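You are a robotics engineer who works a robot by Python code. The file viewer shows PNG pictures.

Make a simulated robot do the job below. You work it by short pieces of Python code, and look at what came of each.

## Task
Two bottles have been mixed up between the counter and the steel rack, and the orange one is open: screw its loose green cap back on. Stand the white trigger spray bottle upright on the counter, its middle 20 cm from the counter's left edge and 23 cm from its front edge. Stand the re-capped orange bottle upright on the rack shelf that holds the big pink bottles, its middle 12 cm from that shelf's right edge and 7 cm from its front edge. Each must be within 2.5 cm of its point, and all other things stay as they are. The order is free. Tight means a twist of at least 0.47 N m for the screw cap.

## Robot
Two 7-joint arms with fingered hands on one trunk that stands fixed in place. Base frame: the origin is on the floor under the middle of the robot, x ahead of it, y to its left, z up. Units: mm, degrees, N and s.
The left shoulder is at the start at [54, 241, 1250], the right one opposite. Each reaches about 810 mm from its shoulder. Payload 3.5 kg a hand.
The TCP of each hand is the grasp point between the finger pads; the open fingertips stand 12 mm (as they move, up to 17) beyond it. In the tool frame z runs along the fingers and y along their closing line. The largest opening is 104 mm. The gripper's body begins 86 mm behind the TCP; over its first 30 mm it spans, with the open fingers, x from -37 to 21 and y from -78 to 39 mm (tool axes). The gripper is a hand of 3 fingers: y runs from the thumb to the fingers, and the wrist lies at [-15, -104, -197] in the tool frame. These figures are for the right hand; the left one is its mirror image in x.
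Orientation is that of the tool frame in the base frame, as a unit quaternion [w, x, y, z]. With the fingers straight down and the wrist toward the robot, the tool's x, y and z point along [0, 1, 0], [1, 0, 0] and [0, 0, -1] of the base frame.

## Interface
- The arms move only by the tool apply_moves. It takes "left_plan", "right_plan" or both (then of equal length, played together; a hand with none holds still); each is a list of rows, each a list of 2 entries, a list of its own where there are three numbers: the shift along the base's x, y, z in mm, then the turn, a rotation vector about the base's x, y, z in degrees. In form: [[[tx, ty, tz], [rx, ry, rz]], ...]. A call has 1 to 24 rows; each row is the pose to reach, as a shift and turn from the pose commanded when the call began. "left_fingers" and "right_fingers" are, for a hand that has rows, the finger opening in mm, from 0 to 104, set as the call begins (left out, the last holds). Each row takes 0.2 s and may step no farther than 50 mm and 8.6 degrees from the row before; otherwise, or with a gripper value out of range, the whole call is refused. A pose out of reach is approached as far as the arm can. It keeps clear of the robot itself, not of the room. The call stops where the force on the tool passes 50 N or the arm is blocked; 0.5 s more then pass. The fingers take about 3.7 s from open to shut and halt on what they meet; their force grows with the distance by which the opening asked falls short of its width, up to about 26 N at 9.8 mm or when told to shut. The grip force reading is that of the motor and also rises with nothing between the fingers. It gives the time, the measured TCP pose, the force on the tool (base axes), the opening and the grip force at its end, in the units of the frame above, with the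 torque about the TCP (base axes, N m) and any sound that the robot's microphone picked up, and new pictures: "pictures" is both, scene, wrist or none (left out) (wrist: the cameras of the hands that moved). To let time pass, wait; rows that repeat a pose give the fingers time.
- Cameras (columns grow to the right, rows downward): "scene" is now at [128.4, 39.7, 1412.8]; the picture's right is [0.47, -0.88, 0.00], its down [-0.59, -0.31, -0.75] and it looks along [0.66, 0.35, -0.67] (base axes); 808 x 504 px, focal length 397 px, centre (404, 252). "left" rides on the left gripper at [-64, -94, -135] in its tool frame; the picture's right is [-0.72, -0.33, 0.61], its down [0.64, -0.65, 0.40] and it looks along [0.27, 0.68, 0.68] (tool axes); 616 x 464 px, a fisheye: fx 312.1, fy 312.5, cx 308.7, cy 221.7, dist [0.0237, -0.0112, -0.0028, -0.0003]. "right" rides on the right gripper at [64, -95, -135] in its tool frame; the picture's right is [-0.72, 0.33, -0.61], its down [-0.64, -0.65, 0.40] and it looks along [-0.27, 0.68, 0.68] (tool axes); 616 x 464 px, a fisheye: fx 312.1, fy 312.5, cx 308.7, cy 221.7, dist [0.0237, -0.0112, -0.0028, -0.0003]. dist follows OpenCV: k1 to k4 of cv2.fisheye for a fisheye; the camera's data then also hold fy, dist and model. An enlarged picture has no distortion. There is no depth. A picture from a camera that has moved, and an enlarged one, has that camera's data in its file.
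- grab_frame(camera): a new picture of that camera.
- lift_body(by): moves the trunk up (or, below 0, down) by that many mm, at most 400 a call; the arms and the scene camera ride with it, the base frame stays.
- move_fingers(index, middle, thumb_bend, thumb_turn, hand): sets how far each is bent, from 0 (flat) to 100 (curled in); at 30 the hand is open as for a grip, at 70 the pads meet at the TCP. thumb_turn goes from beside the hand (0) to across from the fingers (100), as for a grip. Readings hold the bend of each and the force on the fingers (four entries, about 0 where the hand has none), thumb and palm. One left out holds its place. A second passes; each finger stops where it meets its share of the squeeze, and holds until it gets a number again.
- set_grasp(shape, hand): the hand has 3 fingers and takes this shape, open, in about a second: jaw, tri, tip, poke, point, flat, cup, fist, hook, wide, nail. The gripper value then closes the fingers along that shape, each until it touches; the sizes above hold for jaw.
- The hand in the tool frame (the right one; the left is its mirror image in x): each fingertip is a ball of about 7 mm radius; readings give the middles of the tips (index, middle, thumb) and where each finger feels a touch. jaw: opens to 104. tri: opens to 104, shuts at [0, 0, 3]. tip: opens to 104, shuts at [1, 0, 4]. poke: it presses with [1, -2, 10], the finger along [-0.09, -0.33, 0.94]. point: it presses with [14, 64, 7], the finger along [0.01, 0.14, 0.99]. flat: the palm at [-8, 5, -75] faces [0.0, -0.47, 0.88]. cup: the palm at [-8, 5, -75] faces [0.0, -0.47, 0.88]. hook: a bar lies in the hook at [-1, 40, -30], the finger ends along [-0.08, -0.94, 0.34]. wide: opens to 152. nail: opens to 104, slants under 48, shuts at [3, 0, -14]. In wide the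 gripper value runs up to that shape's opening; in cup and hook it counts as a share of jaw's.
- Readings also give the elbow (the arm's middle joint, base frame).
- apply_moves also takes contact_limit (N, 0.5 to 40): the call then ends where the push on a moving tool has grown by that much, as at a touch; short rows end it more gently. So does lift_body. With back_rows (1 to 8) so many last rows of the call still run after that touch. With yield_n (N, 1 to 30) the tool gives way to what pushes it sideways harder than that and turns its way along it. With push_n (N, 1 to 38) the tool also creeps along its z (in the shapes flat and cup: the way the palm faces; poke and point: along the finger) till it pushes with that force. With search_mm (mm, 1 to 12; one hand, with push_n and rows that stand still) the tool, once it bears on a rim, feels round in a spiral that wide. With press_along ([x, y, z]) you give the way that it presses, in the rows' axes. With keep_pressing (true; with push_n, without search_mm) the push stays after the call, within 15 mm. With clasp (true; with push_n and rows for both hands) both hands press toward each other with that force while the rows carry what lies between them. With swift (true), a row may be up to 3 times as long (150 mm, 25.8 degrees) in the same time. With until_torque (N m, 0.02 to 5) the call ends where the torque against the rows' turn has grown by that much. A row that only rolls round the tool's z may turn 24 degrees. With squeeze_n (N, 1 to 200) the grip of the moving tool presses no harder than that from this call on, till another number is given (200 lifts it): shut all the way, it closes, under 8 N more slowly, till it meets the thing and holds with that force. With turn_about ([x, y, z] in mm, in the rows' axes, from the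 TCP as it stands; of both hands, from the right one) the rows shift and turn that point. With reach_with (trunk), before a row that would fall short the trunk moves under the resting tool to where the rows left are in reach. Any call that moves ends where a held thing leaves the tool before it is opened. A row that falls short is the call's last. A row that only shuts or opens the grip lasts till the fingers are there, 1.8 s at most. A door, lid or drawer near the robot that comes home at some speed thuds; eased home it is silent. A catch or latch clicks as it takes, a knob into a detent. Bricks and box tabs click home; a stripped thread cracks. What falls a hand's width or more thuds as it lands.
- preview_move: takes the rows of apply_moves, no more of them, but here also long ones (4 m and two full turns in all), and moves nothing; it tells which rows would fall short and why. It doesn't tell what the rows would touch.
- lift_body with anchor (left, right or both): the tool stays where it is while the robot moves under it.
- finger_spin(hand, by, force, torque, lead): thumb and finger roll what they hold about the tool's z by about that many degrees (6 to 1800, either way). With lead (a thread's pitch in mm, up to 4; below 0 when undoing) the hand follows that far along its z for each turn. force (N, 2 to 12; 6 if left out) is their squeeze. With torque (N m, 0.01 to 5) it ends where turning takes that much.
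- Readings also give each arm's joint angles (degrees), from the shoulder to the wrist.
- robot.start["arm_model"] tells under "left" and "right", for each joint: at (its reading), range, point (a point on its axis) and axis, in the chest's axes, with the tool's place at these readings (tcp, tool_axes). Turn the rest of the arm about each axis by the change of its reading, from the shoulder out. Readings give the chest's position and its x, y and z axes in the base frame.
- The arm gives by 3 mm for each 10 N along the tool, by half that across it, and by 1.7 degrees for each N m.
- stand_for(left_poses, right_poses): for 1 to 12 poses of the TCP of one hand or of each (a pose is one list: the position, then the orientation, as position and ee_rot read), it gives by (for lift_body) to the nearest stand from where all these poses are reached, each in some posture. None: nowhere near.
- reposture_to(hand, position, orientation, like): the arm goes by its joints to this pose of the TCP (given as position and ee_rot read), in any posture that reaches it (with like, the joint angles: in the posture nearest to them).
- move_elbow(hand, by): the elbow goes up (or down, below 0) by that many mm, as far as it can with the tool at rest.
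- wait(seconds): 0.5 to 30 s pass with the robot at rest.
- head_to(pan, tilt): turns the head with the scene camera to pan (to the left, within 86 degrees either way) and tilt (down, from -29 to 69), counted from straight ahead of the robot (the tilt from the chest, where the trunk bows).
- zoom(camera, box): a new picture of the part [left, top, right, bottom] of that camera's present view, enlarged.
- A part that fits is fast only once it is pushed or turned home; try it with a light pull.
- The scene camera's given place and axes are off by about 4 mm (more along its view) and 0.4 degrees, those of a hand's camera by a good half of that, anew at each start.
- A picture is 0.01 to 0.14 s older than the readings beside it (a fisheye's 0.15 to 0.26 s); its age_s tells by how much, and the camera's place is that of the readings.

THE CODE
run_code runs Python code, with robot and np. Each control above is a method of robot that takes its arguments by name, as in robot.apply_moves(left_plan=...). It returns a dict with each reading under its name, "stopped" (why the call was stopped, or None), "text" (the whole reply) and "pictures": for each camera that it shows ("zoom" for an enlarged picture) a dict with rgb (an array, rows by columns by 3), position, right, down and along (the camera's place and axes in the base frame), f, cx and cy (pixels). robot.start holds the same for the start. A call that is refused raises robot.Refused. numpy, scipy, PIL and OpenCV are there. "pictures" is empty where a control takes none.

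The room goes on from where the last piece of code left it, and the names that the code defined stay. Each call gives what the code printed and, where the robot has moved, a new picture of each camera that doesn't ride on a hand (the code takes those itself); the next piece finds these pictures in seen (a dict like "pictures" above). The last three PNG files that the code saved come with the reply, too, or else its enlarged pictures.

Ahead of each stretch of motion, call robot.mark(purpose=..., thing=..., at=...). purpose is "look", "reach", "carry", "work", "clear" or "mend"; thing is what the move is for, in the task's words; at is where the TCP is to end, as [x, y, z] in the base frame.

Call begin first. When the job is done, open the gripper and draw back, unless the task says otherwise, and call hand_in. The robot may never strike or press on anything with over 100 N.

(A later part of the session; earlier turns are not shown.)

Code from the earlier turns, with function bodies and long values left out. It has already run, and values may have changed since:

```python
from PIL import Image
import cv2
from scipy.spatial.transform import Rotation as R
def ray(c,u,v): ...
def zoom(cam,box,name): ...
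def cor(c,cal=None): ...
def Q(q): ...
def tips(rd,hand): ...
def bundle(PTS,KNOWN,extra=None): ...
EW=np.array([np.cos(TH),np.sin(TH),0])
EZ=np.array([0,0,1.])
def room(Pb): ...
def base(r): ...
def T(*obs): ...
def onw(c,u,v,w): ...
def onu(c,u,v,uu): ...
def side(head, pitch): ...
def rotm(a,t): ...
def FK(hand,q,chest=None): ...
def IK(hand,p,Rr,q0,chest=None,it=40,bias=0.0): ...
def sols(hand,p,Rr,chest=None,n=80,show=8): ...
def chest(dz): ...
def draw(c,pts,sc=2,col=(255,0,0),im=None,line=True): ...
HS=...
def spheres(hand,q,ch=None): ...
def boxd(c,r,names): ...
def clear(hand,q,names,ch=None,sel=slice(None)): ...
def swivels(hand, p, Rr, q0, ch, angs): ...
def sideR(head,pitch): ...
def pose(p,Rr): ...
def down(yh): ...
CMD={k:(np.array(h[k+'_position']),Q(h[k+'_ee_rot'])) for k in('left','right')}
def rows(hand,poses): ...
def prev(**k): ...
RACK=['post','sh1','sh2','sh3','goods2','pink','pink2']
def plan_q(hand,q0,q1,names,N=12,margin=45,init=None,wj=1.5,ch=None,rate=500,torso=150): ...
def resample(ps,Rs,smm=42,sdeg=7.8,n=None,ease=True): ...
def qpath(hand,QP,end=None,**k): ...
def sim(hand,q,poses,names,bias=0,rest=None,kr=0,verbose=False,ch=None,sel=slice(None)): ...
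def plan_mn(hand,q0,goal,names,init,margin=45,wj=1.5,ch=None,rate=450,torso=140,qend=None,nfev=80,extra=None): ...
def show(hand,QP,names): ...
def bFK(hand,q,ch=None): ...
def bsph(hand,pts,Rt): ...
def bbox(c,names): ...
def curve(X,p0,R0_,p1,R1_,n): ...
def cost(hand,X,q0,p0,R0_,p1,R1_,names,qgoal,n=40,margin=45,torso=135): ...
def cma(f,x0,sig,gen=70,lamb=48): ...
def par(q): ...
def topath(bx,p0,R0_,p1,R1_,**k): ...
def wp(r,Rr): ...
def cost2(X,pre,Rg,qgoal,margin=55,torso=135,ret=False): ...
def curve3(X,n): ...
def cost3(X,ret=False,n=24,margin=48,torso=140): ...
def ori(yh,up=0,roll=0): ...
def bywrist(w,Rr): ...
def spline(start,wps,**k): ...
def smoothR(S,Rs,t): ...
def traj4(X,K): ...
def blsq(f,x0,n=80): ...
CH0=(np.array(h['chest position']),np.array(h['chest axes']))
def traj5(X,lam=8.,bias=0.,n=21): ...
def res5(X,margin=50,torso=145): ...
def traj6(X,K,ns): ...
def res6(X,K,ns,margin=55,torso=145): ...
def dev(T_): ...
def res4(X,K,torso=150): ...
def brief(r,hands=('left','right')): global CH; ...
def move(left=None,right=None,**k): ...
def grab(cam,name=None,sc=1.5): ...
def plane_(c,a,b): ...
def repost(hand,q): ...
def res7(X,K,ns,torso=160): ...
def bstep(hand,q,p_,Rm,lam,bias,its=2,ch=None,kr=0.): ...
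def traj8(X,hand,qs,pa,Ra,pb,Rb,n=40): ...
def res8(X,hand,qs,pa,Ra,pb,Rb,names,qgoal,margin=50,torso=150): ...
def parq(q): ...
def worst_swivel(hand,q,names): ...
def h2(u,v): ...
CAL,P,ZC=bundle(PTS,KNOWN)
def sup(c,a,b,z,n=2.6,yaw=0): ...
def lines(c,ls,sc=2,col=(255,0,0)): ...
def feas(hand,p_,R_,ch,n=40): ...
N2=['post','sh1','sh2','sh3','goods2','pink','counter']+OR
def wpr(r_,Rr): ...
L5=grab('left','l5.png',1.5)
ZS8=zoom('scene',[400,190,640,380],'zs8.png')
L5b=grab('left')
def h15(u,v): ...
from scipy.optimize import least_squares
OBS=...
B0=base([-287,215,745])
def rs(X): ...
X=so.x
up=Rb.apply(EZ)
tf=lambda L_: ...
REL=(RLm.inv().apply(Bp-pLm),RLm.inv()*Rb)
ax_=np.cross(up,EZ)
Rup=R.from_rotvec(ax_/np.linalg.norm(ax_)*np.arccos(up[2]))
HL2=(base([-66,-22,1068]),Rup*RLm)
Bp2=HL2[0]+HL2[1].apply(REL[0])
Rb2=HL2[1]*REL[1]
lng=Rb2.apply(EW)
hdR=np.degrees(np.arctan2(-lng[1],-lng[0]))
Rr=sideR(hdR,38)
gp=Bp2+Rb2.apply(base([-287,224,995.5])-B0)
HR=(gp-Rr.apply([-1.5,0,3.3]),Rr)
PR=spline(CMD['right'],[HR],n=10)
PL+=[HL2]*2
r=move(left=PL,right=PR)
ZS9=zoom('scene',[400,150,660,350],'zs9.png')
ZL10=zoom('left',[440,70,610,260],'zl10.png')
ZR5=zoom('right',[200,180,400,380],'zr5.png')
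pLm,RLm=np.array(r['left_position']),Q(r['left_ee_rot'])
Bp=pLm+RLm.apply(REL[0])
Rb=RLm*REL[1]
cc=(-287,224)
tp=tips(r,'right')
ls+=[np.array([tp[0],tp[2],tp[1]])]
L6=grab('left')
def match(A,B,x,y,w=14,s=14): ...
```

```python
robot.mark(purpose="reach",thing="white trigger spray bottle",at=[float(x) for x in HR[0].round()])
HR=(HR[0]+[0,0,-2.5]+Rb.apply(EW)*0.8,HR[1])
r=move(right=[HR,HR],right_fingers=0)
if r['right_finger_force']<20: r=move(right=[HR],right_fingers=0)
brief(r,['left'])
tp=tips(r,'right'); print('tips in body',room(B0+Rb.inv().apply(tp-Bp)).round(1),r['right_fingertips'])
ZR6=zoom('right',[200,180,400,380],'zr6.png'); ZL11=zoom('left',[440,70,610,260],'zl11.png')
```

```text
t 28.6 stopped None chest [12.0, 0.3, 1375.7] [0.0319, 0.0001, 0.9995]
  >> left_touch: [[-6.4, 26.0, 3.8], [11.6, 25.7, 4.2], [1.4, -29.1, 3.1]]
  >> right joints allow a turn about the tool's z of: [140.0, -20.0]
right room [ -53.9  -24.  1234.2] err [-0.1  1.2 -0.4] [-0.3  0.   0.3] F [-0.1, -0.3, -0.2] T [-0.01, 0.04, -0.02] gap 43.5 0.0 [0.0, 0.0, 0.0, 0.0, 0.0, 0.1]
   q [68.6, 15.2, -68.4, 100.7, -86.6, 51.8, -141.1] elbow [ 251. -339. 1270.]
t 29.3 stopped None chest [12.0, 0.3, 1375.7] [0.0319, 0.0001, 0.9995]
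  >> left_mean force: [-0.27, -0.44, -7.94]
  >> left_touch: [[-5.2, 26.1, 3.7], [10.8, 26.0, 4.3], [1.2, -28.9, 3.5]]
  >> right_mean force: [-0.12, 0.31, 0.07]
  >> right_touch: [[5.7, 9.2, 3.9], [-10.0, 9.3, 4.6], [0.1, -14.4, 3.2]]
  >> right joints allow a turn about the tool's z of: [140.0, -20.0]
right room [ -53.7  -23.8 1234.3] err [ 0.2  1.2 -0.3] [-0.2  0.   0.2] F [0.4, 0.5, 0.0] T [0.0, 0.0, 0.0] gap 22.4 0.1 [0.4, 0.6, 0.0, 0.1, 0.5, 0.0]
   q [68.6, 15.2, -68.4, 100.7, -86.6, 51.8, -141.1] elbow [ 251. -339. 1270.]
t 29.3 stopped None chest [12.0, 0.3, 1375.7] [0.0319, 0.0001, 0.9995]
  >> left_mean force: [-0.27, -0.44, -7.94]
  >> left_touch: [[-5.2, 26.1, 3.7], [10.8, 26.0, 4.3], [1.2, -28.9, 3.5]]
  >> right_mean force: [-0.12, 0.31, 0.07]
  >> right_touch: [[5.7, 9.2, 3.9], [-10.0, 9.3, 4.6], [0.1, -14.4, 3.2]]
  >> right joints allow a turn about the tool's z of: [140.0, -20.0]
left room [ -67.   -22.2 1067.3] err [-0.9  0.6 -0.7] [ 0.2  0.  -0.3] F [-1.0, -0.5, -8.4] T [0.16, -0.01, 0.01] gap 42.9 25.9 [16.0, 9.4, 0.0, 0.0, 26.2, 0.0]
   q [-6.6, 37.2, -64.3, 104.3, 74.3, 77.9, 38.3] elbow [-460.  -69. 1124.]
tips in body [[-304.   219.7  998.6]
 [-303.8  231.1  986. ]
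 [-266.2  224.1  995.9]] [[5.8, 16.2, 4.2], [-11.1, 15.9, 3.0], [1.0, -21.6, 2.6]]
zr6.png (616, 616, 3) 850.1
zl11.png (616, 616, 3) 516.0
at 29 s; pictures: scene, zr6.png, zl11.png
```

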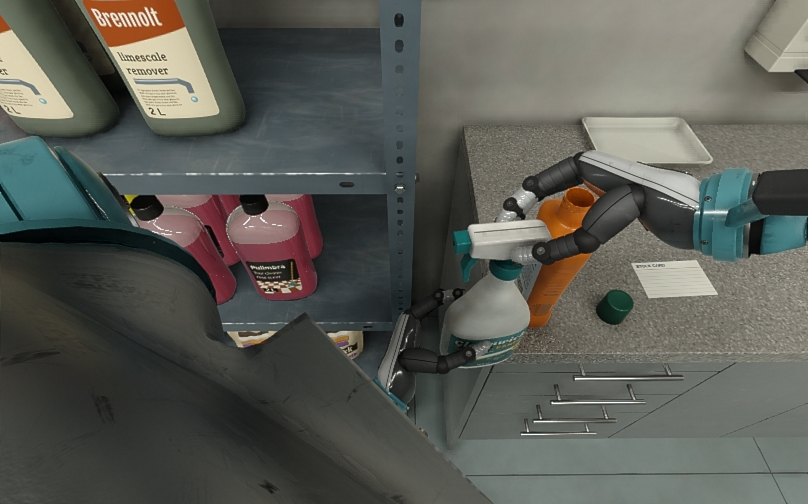

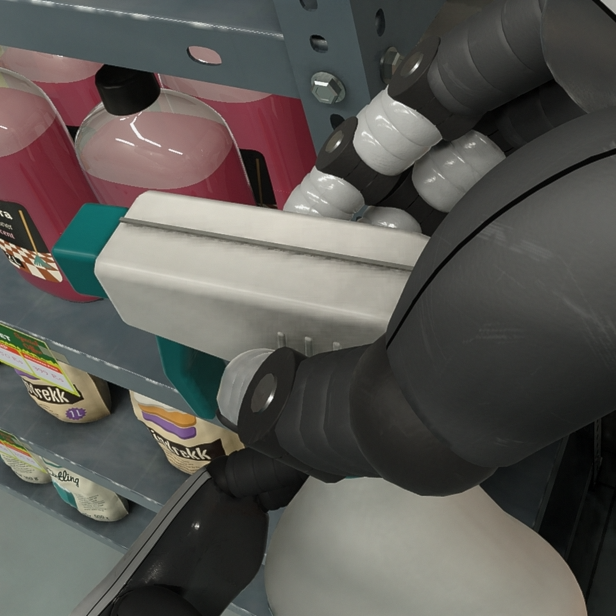

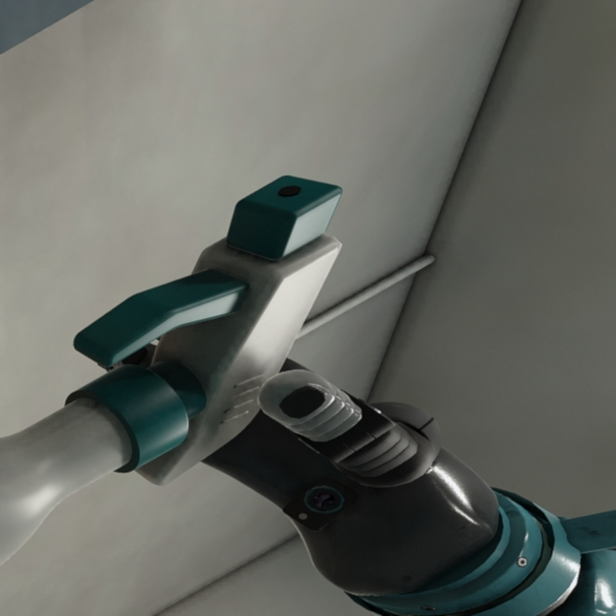

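```python
r=robot.wait(seconds=0.5); brief(r)
tp=tips(r,'right'); print('tips in body',room(B0+Rb.inv().apply(tp-Bp)).round(1),r['right_fingertips'])
ZR6=zoom('right',[200,180,400,380],'zr6.png'); ZL11=zoom('left',[440,70,610,260],'zl11.png')
```

```text
t 29.8 stopped None chest [12.0, 0.3, 1375.7] [0.0319, 0.0001, 0.9995]
  >> left_mean force: [-0.39, -0.43, -7.62]
  >> left_touch: [[-4.9, 25.6, 4.3], [11.2, 26.5, 4.4], [0.7, -28.6, 3.7]]
  >> right_mean force: [0.58, 1.36, 0.2]
  >> right_touch: [[6.5, 9.9, 3.6], [-10.7, 11.2, 4.0], [0.2, -14.0, 3.1]]
left room [ -67.   -22.1 1067.3] err [-0.8  0.6 -0.7] [ 0.4 -0.  -0.3] F [0.1, -0.4, -7.4] T [0.1, 0.03, -0.04] gap 42.9 26.3 [16.0, 9.5, 0.0, 0.0, 26.2, 0.0]
   q [-6.6, 37.2, -64.3, 104.2, 74.2, 78.0, 38.3] elbow [-460.  -69. 1124.]
right room [ -53.6  -24.3 1234.1] err [-0.1  0.8 -0.5] [-0.2  0.   0.2] F [-0.4, 0.7, 0.6] T [0.04, -0.03, -0.03] gap 18.3 25.8 [13.6, 7.6, 0.0, 0.0, 20.6, 0.0]
   q [68.6, 15.3, -68.4, 100.8, -86.6, 51.8, -141.1] elbow [ 246. -342. 1268.]
tips in body [[-300.9  219.5  999.3]
 [-302.   230.9  985.6]
 [-268.2  223.9  994.4]] [[6.7, 13.6, 3.8], [-11.2, 14.6, 3.3], [0.1, -19.1, 3.6]]
zr6.png (616, 616, 3) 850.1
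zl11.png (616, 616, 3) 516.0
at 30 s; pictures: scene, zr6.png, zl11.png
```

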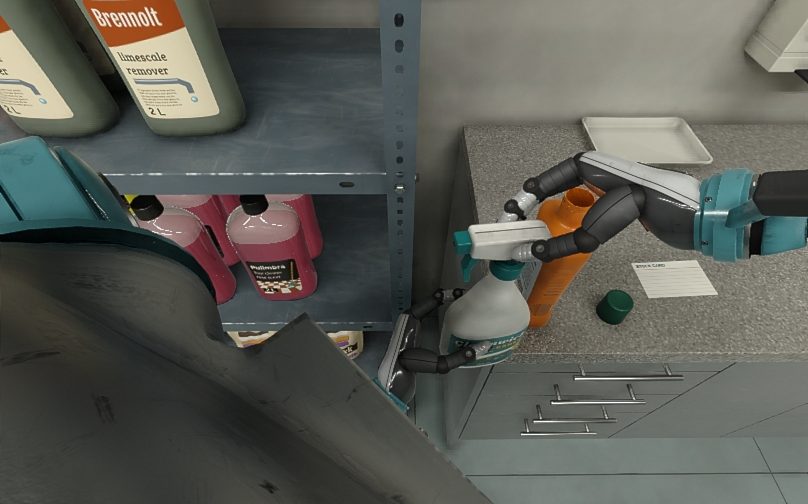

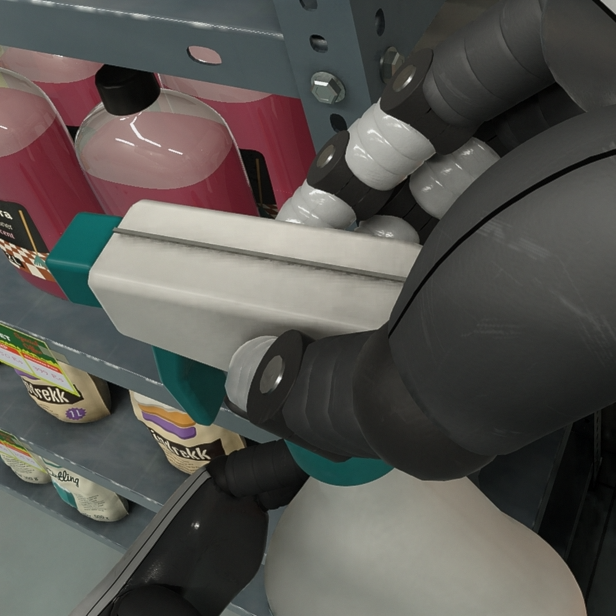

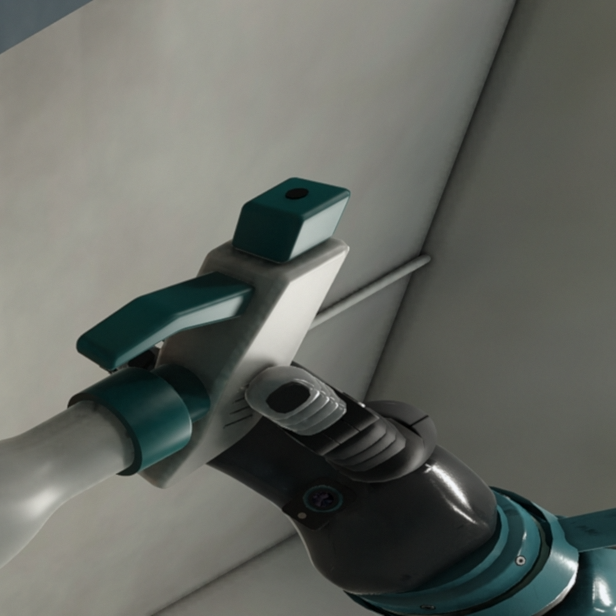

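```python
robot.mark(purpose="carry",thing="white trigger spray bottle",at=[float(x) for x in base([200,230,1166]).round()])
HR1=(HR[0]+[0,0,5],HR[1])
r=move(right=[HR1]); brief(r,['left'])
if r['right_wrist_force'][2]<-6 and r['right_finger_gap']>14:
    r=move(left=[CMD['left']],left_fingers=104); brief(r,['right'])
ZR7=zoom('right',[200,180,400,380],'zr7.png'); L7=grab('left','l7.png'); R2=grab('right')
```

```text
t 30.5 stopped None chest [11.9, 0.3, 1375.7] [0.0319, 0.0001, 0.9995]
  >> left_touch: [[-5.6, 26.5, 4.0], [12.1, 26.1, 3.6], [0.6, -29.7, 2.8]]
  >> right_touch: [[0.9, 10.7, 4.4], [-10.2, 9.5, 3.6], [-0.8, -14.2, 3.0]]
  >> right joints allow a turn about the tool's z of: [140.0, -20.0]
right room [ -52.   -23.6 1238.7] err [ 1.5  0.2 -0.9] [-0.2  0.   0.2] F [0.2, 0.9, -4.0] T [0.12, -0.03, -0.01] gap 15.0 25.7 [18.4, 11.1, 0.0, 0.0, 25.3, 0.1]
   q [69.1, 15.1, -68.2, 100.8, -86.4, 52.1, -140.7] elbow [ 249. -338. 1271.]
t 30.5 stopped None chest [11.9, 0.3, 1375.7] [0.0319, 0.0001, 0.9995]
  >> left_touch: [[-5.6, 26.5, 4.0], [12.1, 26.1, 3.6], [0.6, -29.7, 2.8]]
  >> right_touch: [[0.9, 10.7, 4.4], [-10.2, 9.5, 3.6], [-0.8, -14.2, 3.0]]
  >> right joints allow a turn about the tool's z of: [140.0, -20.0]
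left room [ -66.1  -22.4 1069.4] err [-0.4 -0.2  1.4] [ 0.3 -0.1 -0.3] F [-0.3, -1.4, -4.6] T [0.25, -0.04, -0.05] gap 42.6 26.1 [15.6, 9.0, 0.0, 0.0, 26.4, 0.0]
   q [-6.6, 37.1, -64.3, 104.3, 74.1, 78.0, 38.1] elbow [-460.  -69. 1124.]
zr7.png (616, 616, 3) 850.1
at 31 s; pictures: scene, zr7.png, l7.png
```

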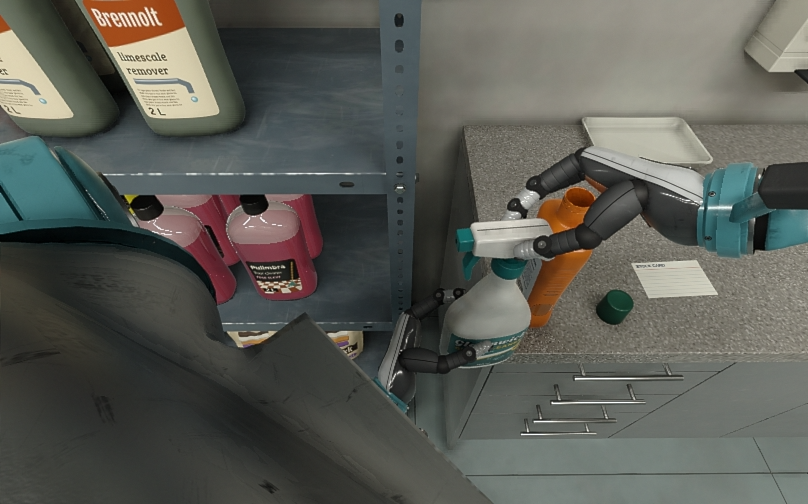

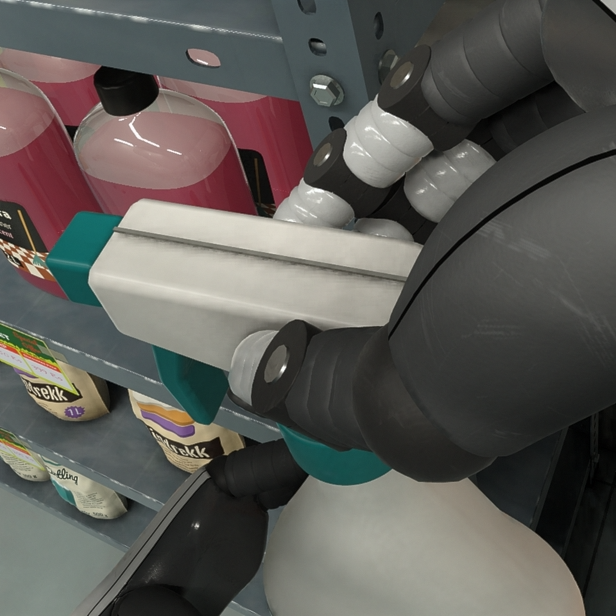

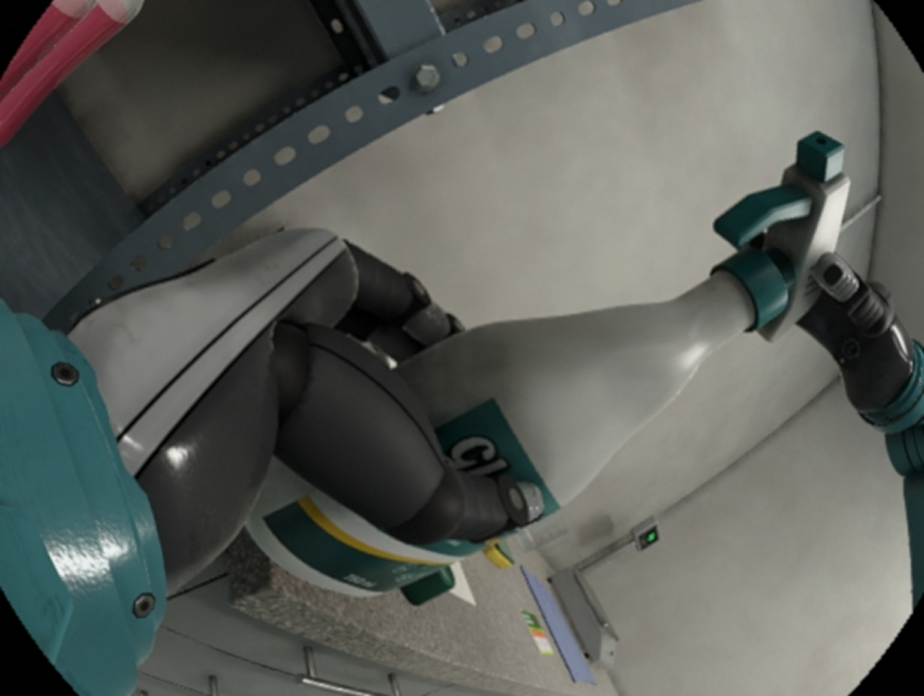

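```python
r=move(left=[CMD['left']],left_fingers=104); brief(r,['right'])
ZR8=zoom('right',[200,180,400,380],'zr8.png'); L8=grab('left','l8.png'); R3=grab('right')
print(match(ZR7,ZR8,120,232,30,25),match(ZR7,ZR8,190,395,30,25))
```

```text
t 32.5 stopped None chest [12.0, 0.0, 1375.7] [0.0319, 0.0, 0.9995]
  >> left_mean force: [-0.35, -0.43, -1.33]
  >> right_mean force: [0.37, 0.43, -6.31]
  >> right_touch: [[6.0, 10.5, 4.4], [-11.0, 9.2, 4.1], [0.3, -13.8, 3.4]]
  >> left joints allow a turn about the tool's z of: [310.0, -100.0]
left room [ -65.7  -22.4 1069.5] err [-0.1 -0.5  1.5] [ 0.3  0.1 -0.4] F [0.0, 0.7, 0.8] T [0.02, -0.02, 0.01] gap 101.5 0.0 [0.0, 0.0, 0.0, 0.0, 0.1, 0.1]
   q [-6.6, 37.2, -64.3, 104.4, 74.2, 77.8, 38.1] elbow [-460.  -69. 1124.]
t 32.5 stopped None chest [12.0, 0.0, 1375.7] [0.0319, 0.0, 0.9995]
  >> left_mean force: [-0.35, -0.43, -1.33]
  >> right_mean force: [0.37, 0.43, -6.31]
  >> right_touch: [[6.0, 10.5, 4.4], [-11.0, 9.2, 4.1], [0.3, -13.8, 3.4]]
  >> left joints allow a turn about the tool's z of: [310.0, -100.0]
right room [ -53.   -23.9 1237.7] err [ 0.6  0.7 -1.9] [-0.3  0.   0.3] F [0.0, -0.7, -7.6] T [0.04, -0.06, 0.0] gap 14.3 26.1 [16.3, 8.7, 0.0, 0.0, 24.9, 0.1]
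   q [69.0, 15.2, -68.2, 100.8, -86.4, 52.1, -140.8] elbow [ 249. -342. 1267.]
zr8.png (616, 616, 3) 850.1
(17.0, 2.25, 0.93) (-5.25, 0.25, 0.88)
at 33 s; pictures: scene, zr8.png, l8.png
```

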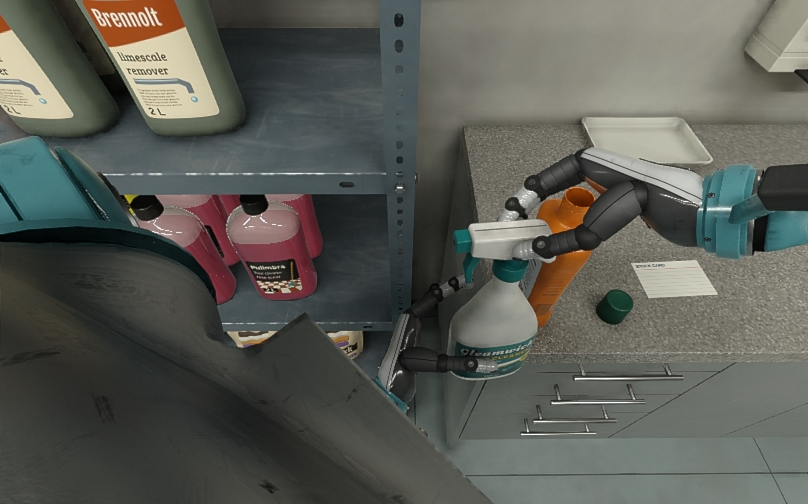

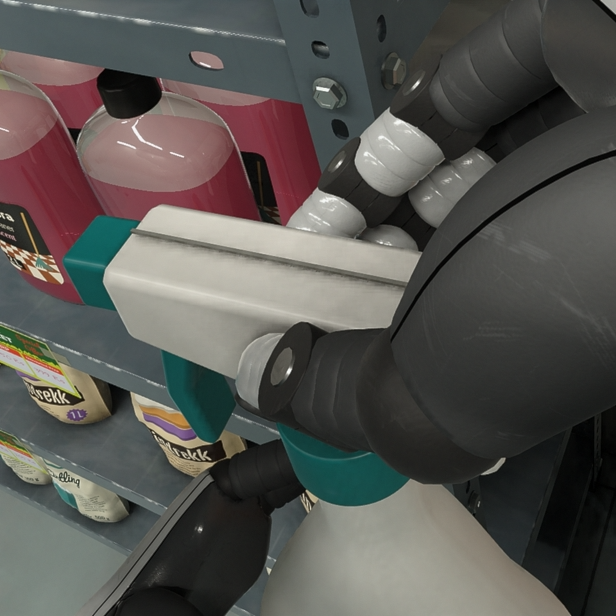

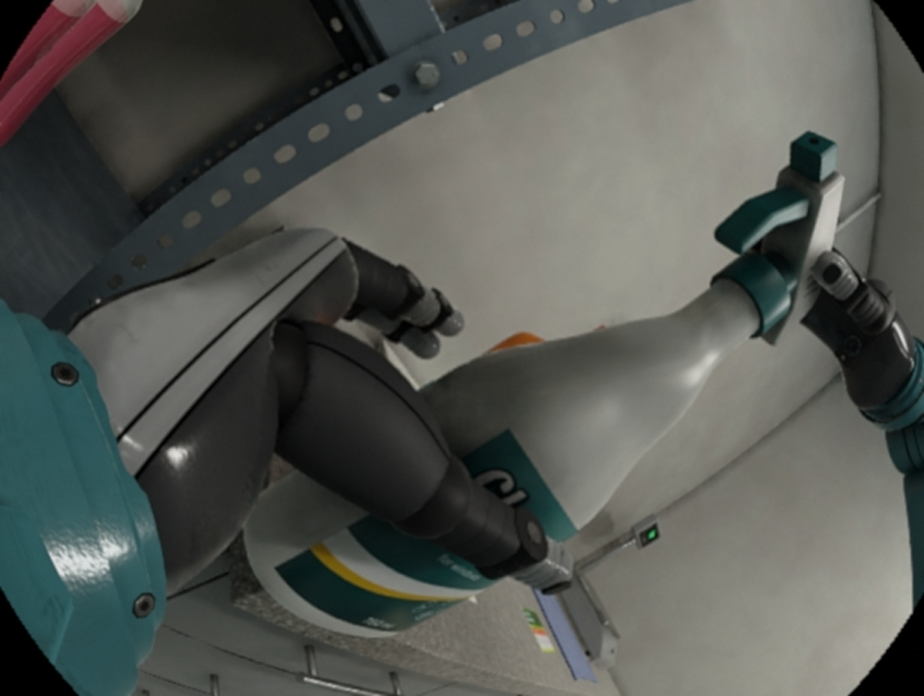

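```python
ZS10=zoom('scene',[410,200,600,390],'zs10.png'); ZL12=zoom('left',[150,200,450,440],'zl12.png'); ZR9=zoom('right',[240,300,440,464],'zr9.png')
```

```text
zs10.png (504, 808, 3) 1053.9
zl12.png (616, 616, 3) 486.8
zr9.png (616, 616, 3) 725.7
at 33 s; pictures: zs10.png, zl12.png, zr9.png
```

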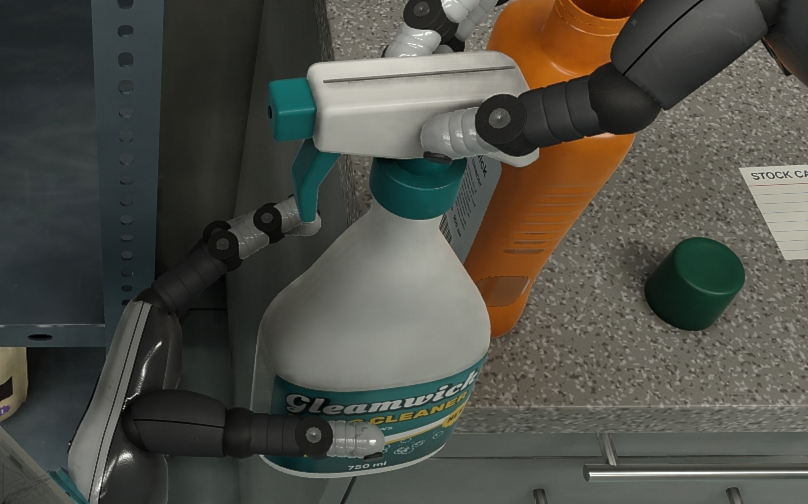

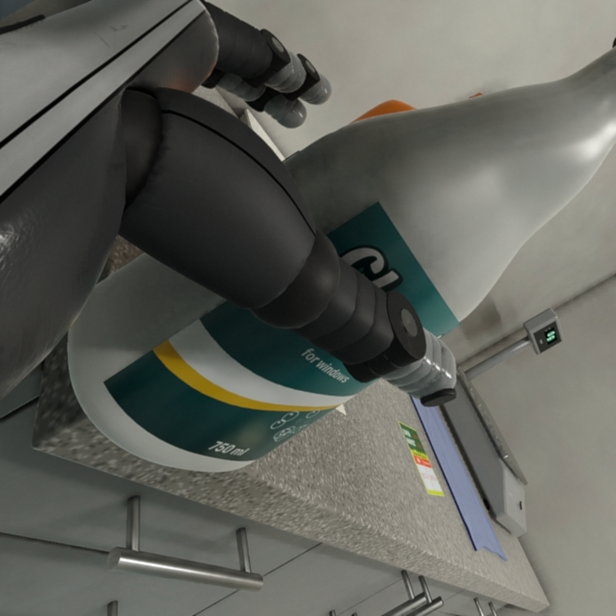

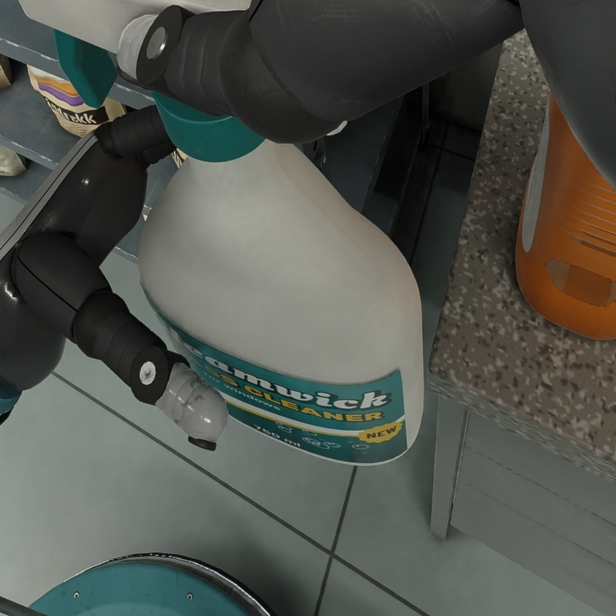

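```python
BP=dict(zip(OBS,X[6:].reshape(-1,3))); Rb1=R.from_rotvec(X[3:6]); Bp1=X[:3].copy()
t750=T((ZS8,240,466),(L5,*h15(360,583))); BP['750']=Rb1.inv().apply(base(t750[0])-Bp1); print(t750,room(BP['750']+B0))
print('label tops',T((ZS10,273,376),(ZL12,378,202),(ZR9,143,284)),T((ZS10,487,353),(ZR9,401,370)),'750',T((ZS10,367,464.5),(ZL12,229,449),(ZR9,277,436)))
def fitpose(obs,x0):
    def rs(X):
        out=[]
        for k,os_ in obs.items():
            for c,u,v in os_: o,d=ray(cor(c),u,v); out+=list(np.cross(X[:3]+R.from_rotvec(X[3:]).apply(BP[k])-o,d))
        return np.array(out)
    so=least_squares(rs,x0); print('rms',np.sqrt((so.fun**2).mean())); return so.x[:3],R.from_rotvec(so.x[3:])
Bp,Rb=fitpose({'noz':[(ZS10,270,111),(L8,*h15(813,141))],'lab':[(ZS10,273,376),(ZL12,378,202),(ZR9,143,284)],'750':[(ZS10,367,464.5),(ZL12,229,449),(ZR9,277,436)],'tail':[(L8,*h15(774,344)),(ZR9,338,133)]},np.concatenate([Bp,Rb.as_rotvec()]))
up=Rb.apply(EZ); print('up',up,np.degrees(np.arccos(up[2])),'base centre',room(tf(base([-287,224,745]))),'head',room(tf(base([-287,224,995.5]))),'tcp',room(r['right_position']))
cc=(-287,224); ls=[tf(sup(cc,26,52,750)),tf(sup(cc,28,55,835)),tf(sup(cc,16,16,950,2))]
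Image.fromarray(np.hstack([lines(ZS10,ls,1)[:,200:600],lines(ZR9,ls,1)[:504,100:450],lines(ZL12,ls,1)[:504]])).save('a.png')
```

```text
(array([-82.5, -52.6, 997.3]), [0.3, 0.3]) [-260.494  228.885  756.428]
label tops (array([ -93.8,  -56.5, 1078.1]), [1.2, 1.5, 2.6]) (array([   2.4,  -45.5, 1081.2]), [0.6, 0.6]) 750 (array([-41.6, -68. , 998.4]), [2.0, 1.0, 1.5])
rms 0.999274147399996
up [0.026 0.061 0.998] 3.822005966805511 base centre [-47.679 -42.401 982.947] head [ -54.069  -26.975 1232.89 ] tcp [ -53.034  -23.854 1237.7  ]
at 33 s; pictures: a.png
```

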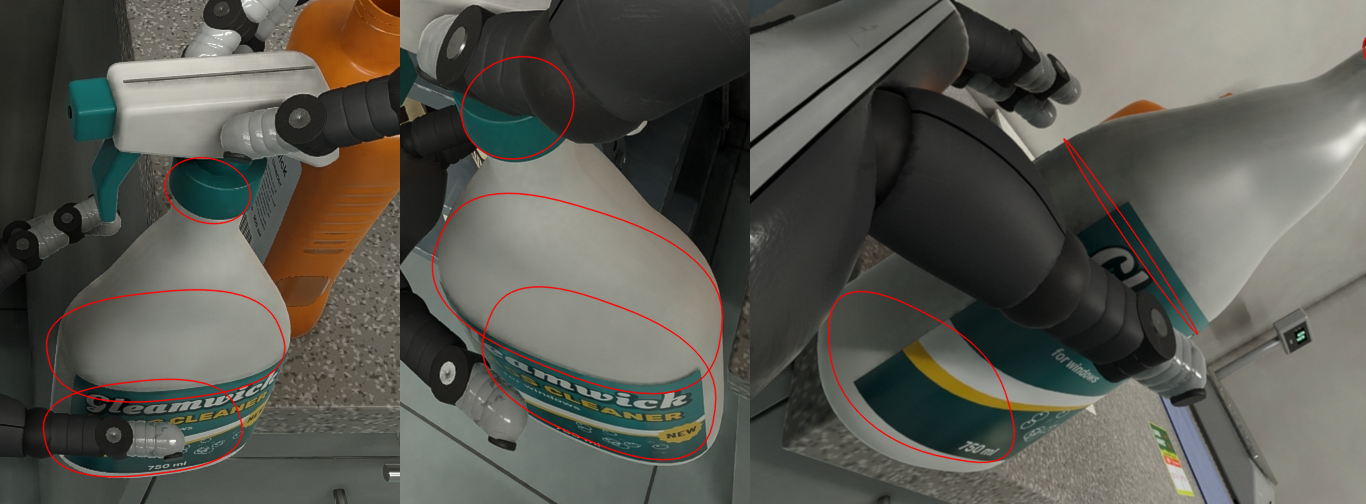

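```python
pRm,RRm=np.array(r['right_position']),Q(r['right_ee_rot']); RELR=(RRm.inv().apply(Bp-pRm),RRm.inv()*Rb)
ax_=np.cross(up,EZ); Rfix=R.from_rotvec(ax_/np.linalg.norm(ax_)*np.arccos(up[2]))*RRm
def yawR(hd_): return R.from_rotvec([0,0,hd_-hdR],degrees=True)*Rfix
PR=spline(CMD['right'],[(base([45,-30,1240]),yawR(139)),(base([150,-25,1240]),yawR(112)),(base([196,55,1240]),yawR(85)),(base([200,140,1238]),yawR(72))],smm=24,sdeg=5)
n=len(PR); print(n)
OGp=(base([-2,85,1072]),side(-44,12))
PL=[CMD['left']]*4+spline(CMD['left'],[(base([-40,30,1071]),side(-41,-3)),OGp],n=n-4)
orange=np.vstack([sup((58,87),29,b,z,3.5) for b,z in((45,990),(46,1050),(51,1110))])
from scipy.spatial.distance import cdist
body=np.vstack([sup((-287,226),28,55,z) for z in(750,790,830,860)])-B0
for (pr_,Rr_),(pl_,Rl_) in zip(PR,PL):
    pts_=pr_+Rr_.apply(RELR[0])+(Rr_*RELR[1]).apply(body); print((round(cdist(pts_,orange).min()),round((cdist(pts_,pl_+Rl_.apply(HS[:,:3]))-HS[:,3]).min())),end=' ')
print()
ql=sim('left',np.array(r['left_joint angles']),PL,N2,bias=4.5); qr=sim('right',np.array(r['right_joint angles']),PR,N2,bias=4.5)
print(prev(left=PL,right=PR))
def chestz(z): 
    t=(z-CH0[0][2])/(1375.7-CH0[0][2]); b=0.094+t*(0.032-0.094); return (np.array([33.3+t*(12-33.3),0,z]),np.array([[np.cos(b),0,-np.sin(b)],[0,1,0],[np.sin(b),0,np.cos(b)]]))
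for zc in(1280,1250,1220):
    print(zc); sim('left',ql[-1],[OGp]*3,N2,bias=4.5,ch=chestz(zc)); sim('left',ql[-1],[(base([55,87,1060]),OGp[1])]*3,RACK,bias=4.5,ch=chestz(zc)); sim('right',qr[-1],[PR[-1],(base([200,230,1170]),yawR(66))],N2,bias=4.5,ch=chestz(zc))
```

```text
20
(62, 7) (51, 11) (45, 22) (42, 39) (42, 57) (42, 75) (41, 92) (40, 105) (41, 117) (45, 127) (48, 137) (50, 146) (52, 155) (55, 164) (59, 169) (64, 166) (68, 161) (73, 157) (80, 153) (84, 151) 
bias 4.5 kr 0 end [  1.  50. -47. 121. 127.  47.  -5.] elbow [-467.    2. 1163.] worst (21, 'fing2', 'orange_up', 19) err 0
bias 4.5 kr 0 end [  71.   12.  -67.   83. -154.   54.  -73.] elbow [ 241. -325. 1279.] worst (63, 'fing2', 'orange_neck', 4) err 0
every row is in reach
1280
bias 4.5 kr 0 end [  7.  58. -44. 141. 144.  58. -18.] elbow [-468.   43. 1103.] worst (21, 'fing2', 'orange_up', 2) err 0
bias 4.5 kr 0 end [ 16.  46. -47. 132. 147.  57. -25.] elbow [-412.   36. 1061.] worst (64, 'elbow', 'sh2', 2) err 0
bias 4.5 kr 0 end [  83.   -6.  -69.   55. -154.   51.  -70.] elbow [ 190. -240. 1229.] worst (82, 'th3', 'orange_neck', 0) err 0
1250
bias 4.5 kr 0 end [ -8.  38. -17. 144. 160.  47. -48.] elbow [-460.  -42. 1007.] worst (19, 'fing2', 'orange_up', 2) err 7
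bias 4.5 kr 0 end [ 19.  47. -46. 137. 152.  62. -30.] elbow [-406.   48. 1037.] worst (68, 'elbow', 'sh2', 2) err 0
bias 4.5 kr 0 end [  87.   -6.  -68.   57. -152.   54.  -71.] elbow [ 198. -236. 1214.] worst (82, 'th3', 'orange_neck', 0) err 0
1220
bias 4.5 kr 0 end [ -6.  37. -14. 144. 164.  44. -51.] elbow [-451.  -37.  974.] worst (14, 'fing2', 'orange_up', 2) err 26
bias 4.5 kr 0 end [ 23.  47. -45. 141. 158.  67. -33.] elbow [-396.   60. 1012.] worst (78, 'elbow', 'sh2', 2) err 0
bias 4.5 kr 0 end [  91.   -6.  -67.   58. -149.   57.  -72.] elbow [ 203. -232. 1200.] worst (82, 'th3', 'orange_neck', 0) err 0
at 33 s; pictures: scene
```

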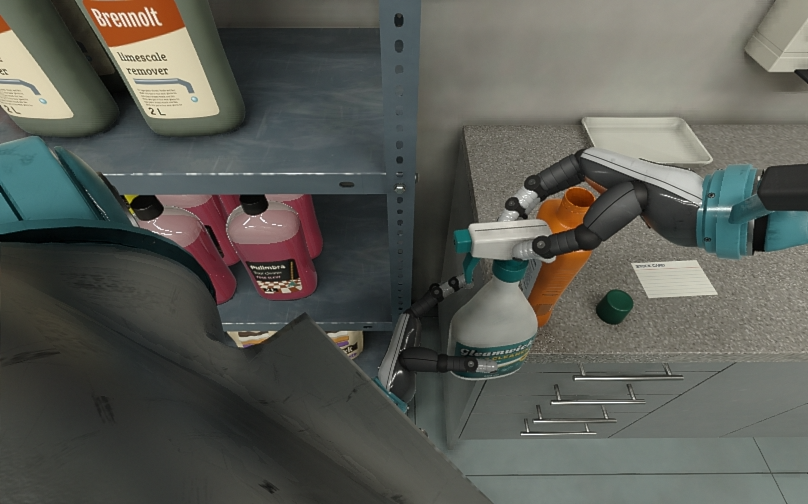

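```python
seq=PR[3::4]+[(base([200,230,1195]),yawR(66)),(base([200,230,1165]),yawR(66)),(base([185,140,1230]),yawR(66)),(base([195,70,1100]),down(35)),(base([199,75,938]),down(35)),(base([190,70,1230]),down(45)),(base([58,87,1230]),down(60)),(base([58,87,1165]),down(60)),(base([58,87,1165]),down(30)),(base([58,87,1165]),down(0)),(base([58,87,1165]),down(-10)),(base([58,87,1165]),down(-20))]
print(prev(right=seq))
sim('right',np.array(r['right_joint angles']),seq,N2,bias=4.5,verbose=True)
sim('right',np.array(r['right_joint angles']),seq,N2,bias=4.5,verbose=True,ch=chestz(1290));
```

```text
every row is in reach
0 [  66.   24.  -62.   98.  -78.   54. -154.] tcp [  30.  -30. 1240.] elb [ 271. -385. 1263.] (64, 'fing2', 'orange_neck') 0
1 [  65.   34.  -60.  100.  -83.   49. -147.] tcp [ 116.  -28. 1240.] elb [ 291. -435. 1269.] (78, 'fing2', 'orange_neck') 0
2 [  67.   40.  -64.  107. -106.   41. -117.] tcp [ 167.  -14. 1240.] elb [ 301. -463. 1281.] (128, 'fing2', 'orange_neck') 0
3 [  67.   29.  -64.  101. -138.   49.  -86.] tcp [ 196.   57. 1240.] elb [ 283. -405. 1270.] (99, 'th3', 'orange_neck') 0
4 [  70.   11.  -65.   83. -155.   55.  -74.] tcp [ 200.  140. 1238.] elb [ 238. -324. 1273.] (82, 'th3', 'orange_neck') 0
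5 [  74.  -11.  -67.   43. -161.   40.  -71.] tcp [ 200.  230. 1195.] elb [ 154. -245. 1294.] (97, 'th3', 'orange_up') 0
6 [  72.  -12.  -71.   39. -162.   36.  -68.] tcp [ 200.  230. 1165.] elb [ 147. -244. 1286.] (80, 'wrist', 'orange_neck') 0
7 [  71.    9.  -70.   85. -162.   61.  -62.] tcp [ 185.  140. 1230.] elb [ 232. -315. 1277.] (64, 'th3', 'orange_neck') 0
8 [  85.   10.  -95.   71. -115.   50. -144.] tcp [ 195.   70. 1100.] elb [ 245. -307. 1339.] (87, 'th1', 'orange_up') 0
9 [  69.   -1. -101.   44. -116.   31. -154.] tcp [199.  75. 938.] elb [ 187. -285. 1251.] (12, 'fing2', 'counter') 0
10 [  98.   11.  -90.   70.  -95.   58. -163.] tcp [ 190.   70. 1230.] elb [ 248. -310. 1408.] (116, 'fing2', 'orange_neck') 0
11 [  98.   -0.  -89.   72.  -93.   57. -165.] tcp [  58.   87. 1230.] elb [ 205. -269. 1409.] (52, 'fing2', 'orange_neck') 0
12 [  92.    0.  -93.   73.  -99.   51. -163.] tcp [  58.   87. 1165.] elb [ 208. -268. 1377.] (17, 'fing2', 'orange_up') 0
13 [  97.   -4.  -99.   79. -115.   61. -117.] tcp [  58.   87. 1165.] elb [ 190. -255. 1399.] (16, 'fing2', 'orange_up') 0
14 [  99.  -14. -101.   71. -117.   79.  -89.] tcp [  58.   87. 1165.] elb [ 146. -230. 1403.] (18, 'fing2', 'orange_neck') 0
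15 [  99.  -18. -101.   66. -116.   84.  -82.] tcp [  58.   87. 1165.] elb [ 126. -222. 1403.] (19, 'fing2', 'orange_neck') 0
16 [  98.  -22. -102.   59. -114.   88.  -77.] tcp [  58.   87. 1165.] elb [ 105. -214. 1400.] (22, 'fing2', 'orange_neck') 0
bias 4.5 kr 0 end [  98.  -22. -102.   59. -114.   88.  -77.] elbow [ 105. -214. 1400.] worst (12, 'fing2', 'counter', 9) err 0
0 [  77.   23.  -58.  101.  -76.   59. -143.] tcp [  30.  -30. 1240.] elb [ 290. -362. 1219.] (64, 'fing2', 'orange_neck') 0
1 [  76.   34.  -56.  104.  -81.   55. -136.] tcp [ 116.  -28. 1240.] elb [ 311. -415. 1223.] (78, 'fing2', 'orange_neck') 0
2 [  79.   40.  -60.  110. -101.   49. -110.] tcp [ 167.  -14. 1240.] elb [ 320. -445. 1237.] (128, 'fing2', 'orange_neck') 0
3 [  83.   30.  -65.  104. -129.   56.  -82.] tcp [ 196.   57. 1240.] elb [ 307. -390. 1245.] (99, 'th3', 'orange_neck') 0
4 [  86.   13.  -69.   87. -144.   61.  -70.] tcp [ 200.  140. 1238.] elb [ 266. -311. 1255.] (82, 'th3', 'orange_neck') 0
5 [  87.   -6.  -73.   54. -150.   50.  -68.] tcp [ 200.  230. 1195.] elb [ 192. -240. 1258.] (97, 'th3', 'orange_up') 0
6 [  85.   -6.  -77.   54. -152.   48.  -65.] tcp [ 200.  230. 1165.] elb [ 192. -242. 1246.] (80, 'wrist', 'orange_neck') 0
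7 [  88.   11.  -74.   89. -149.   67.  -58.] tcp [ 185.  140. 1230.] elb [ 260. -301. 1265.] (64, 'th3', 'orange_neck') 0
8 [  97.   13.  -93.   79. -108.   57. -143.] tcp [ 195.   70. 1100.] elb [ 264. -306. 1303.] (87, 'th1', 'orange_up') 0
9 [  82.    8. -101.   67. -120.   42. -141.] tcp [199.  75. 938.] elb [ 244. -294. 1218.] (12, 'fing2', 'counter') 0
10 [ 109.   11.  -86.   69.  -88.   65. -164.] tcp [ 190.   70. 1230.] elb [ 250. -304. 1368.] (116, 'fing2', 'orange_neck') 0
11 [ 110.   -1.  -84.   71.  -86.   64. -165.] tcp [  58.   87. 1230.] elb [ 206. -263. 1371.] (52, 'fing2', 'orange_neck') 0
12 [ 104.    1.  -89.   76.  -92.   58. -162.] tcp [  58.   87. 1165.] elb [ 217. -263. 1340.] (17, 'fing2', 'orange_up') 0
13 [ 111.   -3.  -96.   81. -104.   66. -119.] tcp [  58.   87. 1165.] elb [ 195. -255. 1371.] (16, 'fing2', 'orange_up') 0
14 [ 114.  -13.  -99.   73. -105.   81.  -91.] tcp [  58.   87. 1165.] elb [ 148. -231. 1383.] (18, 'fing2', 'orange_neck') 0
15 [ 115.  -17. -100.   68. -103.   86.  -84.] tcp [  58.   87. 1165.] elb [ 129. -223. 1382.] (19, 'fing2', 'orange_neck') 0
16 [ 115.  -22. -101.   61. -101.   91.  -79.] tcp [  58.   87. 1165.] elb [ 108. -214. 1379.] (22, 'fing2', 'orange_neck') 0
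bias 4.5 kr 0 end [ 115.  -22. -101.   61. -101.   91.  -79.] elbow [ 108. -214. 1379.] worst (12, 'fing2', 'counter', 9) err 0
at 33 s; pictures: scene
```

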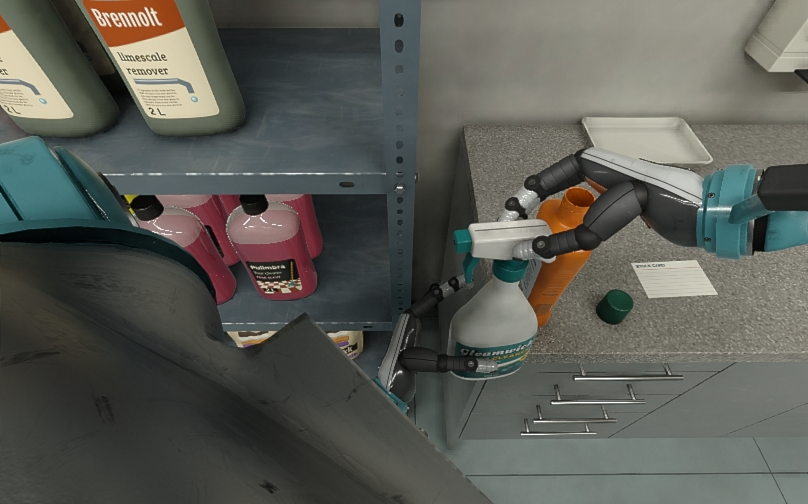

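```python
BC=base([-287,226,745])-B0
def tcp_for(goal,Rr_): return goal-Rr_.apply(RELR[0])-(Rr_*RELR[1]).apply(BC)
Rp=yawR(72); above=tcp_for(base([199.5,230,ZC+20]),Rp); print(room(above))
PR=spline(CMD['right'],[(base([45,-30,1240]),yawR(139)),(base([150,-25,1240]),yawR(112)),(base([196,55,1240]),yawR(86)),(base([200,160,1230]),yawR(74)),(above,Rp)],n=24)
n=len(PR)
PL=[CMD['left']]*4+spline(CMD['left'],[(base([-40,30,1071]),side(-41,-3)),OGp],n=n-4)
for (pr_,Rr_),(pl_,Rl_) in zip(PR,PL):
    pts_=pr_+Rr_.apply(RELR[0])+(Rr_*RELR[1]).apply(body); print((round(cdist(pts_,orange).min()),round(cdist(pts_,sup((199,75),20,20,955,2)).min())),end=' ')
t_=prev(left=PL,right=PR); print(t_)
if t_.startswith('every'):
    robot.mark(purpose="carry",thing="white trigger spray bottle",at=[float(x) for x in (above-[0,0,20]).round()])
    r=move(left=PL,right=PR)
    ZS11=zoom('scene',[540,80,780,300],'zs11.png'); L9=grab('left','l9.png',2); ZR10=zoom('right',[200,200,440,464],'zr10.png')
```

```text
[ 201.681  231.645 1189.396]
(61, 191) (50, 170) (44, 149) (42, 129) (42, 112) (41, 99) (40, 91) (40, 86) (42, 81) (45, 77) (48, 71) (50, 60) (52, 47) (54, 37) (58, 35) (63, 35) (67, 34) (72, 32) (79, 29) (89, 27) (100, 36) (111, 53) (121, 74) (127, 85) every row is in reach
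t 38.5 stopped None chest [12.3, 0.4, 1375.8] [0.0322, 0.0002, 0.9995]
  >> right_touch: [[4.6, 10.2, 3.2], [-10.0, 8.8, 4.1], [-0.1, -14.2, 2.4]]
  >> left joints allow a turn about the tool's z of: [290.0, -30.0]
  >> right joints allow a turn about the tool's z of: [20.0, -40.0]
left room [  -2.9   85.  1072.3] err [-0.6  0.6  0.3] [-0.3  0.   0.1] F [0.6, 0.2, 0.1] T [0.0, -0.02, -0.01] gap 101.5 0.0 [0.0, 0.1, 0.1, 0.0, 0.1, 0.0]
   q [7.3, 52.7, -54.8, 120.9, 126.0, 51.0, 0.1] elbow [-462.   21. 1180.]
right room [ 201.8  232.7 1190.6] err [0.8 0.6 1.2] [0.1 0.  0. ] F [-1.0, -0.2, -9.0] T [-0.04, 0.0, 0.01] gap 14.2 26.7 [16.8, 8.1, 0.1, 0.0, 25.0, 0.1]
   q [78.8, -9.2, -80.5, 38.3, -143.7, 29.8, -75.5] elbow [ 161. -246. 1315.]
zs11.png (504, 808, 3) 910.2
zr10.png (616, 616, 3) 548.9
at 38 s; pictures: scene, zs11.png, l9.png, zr10.png
```

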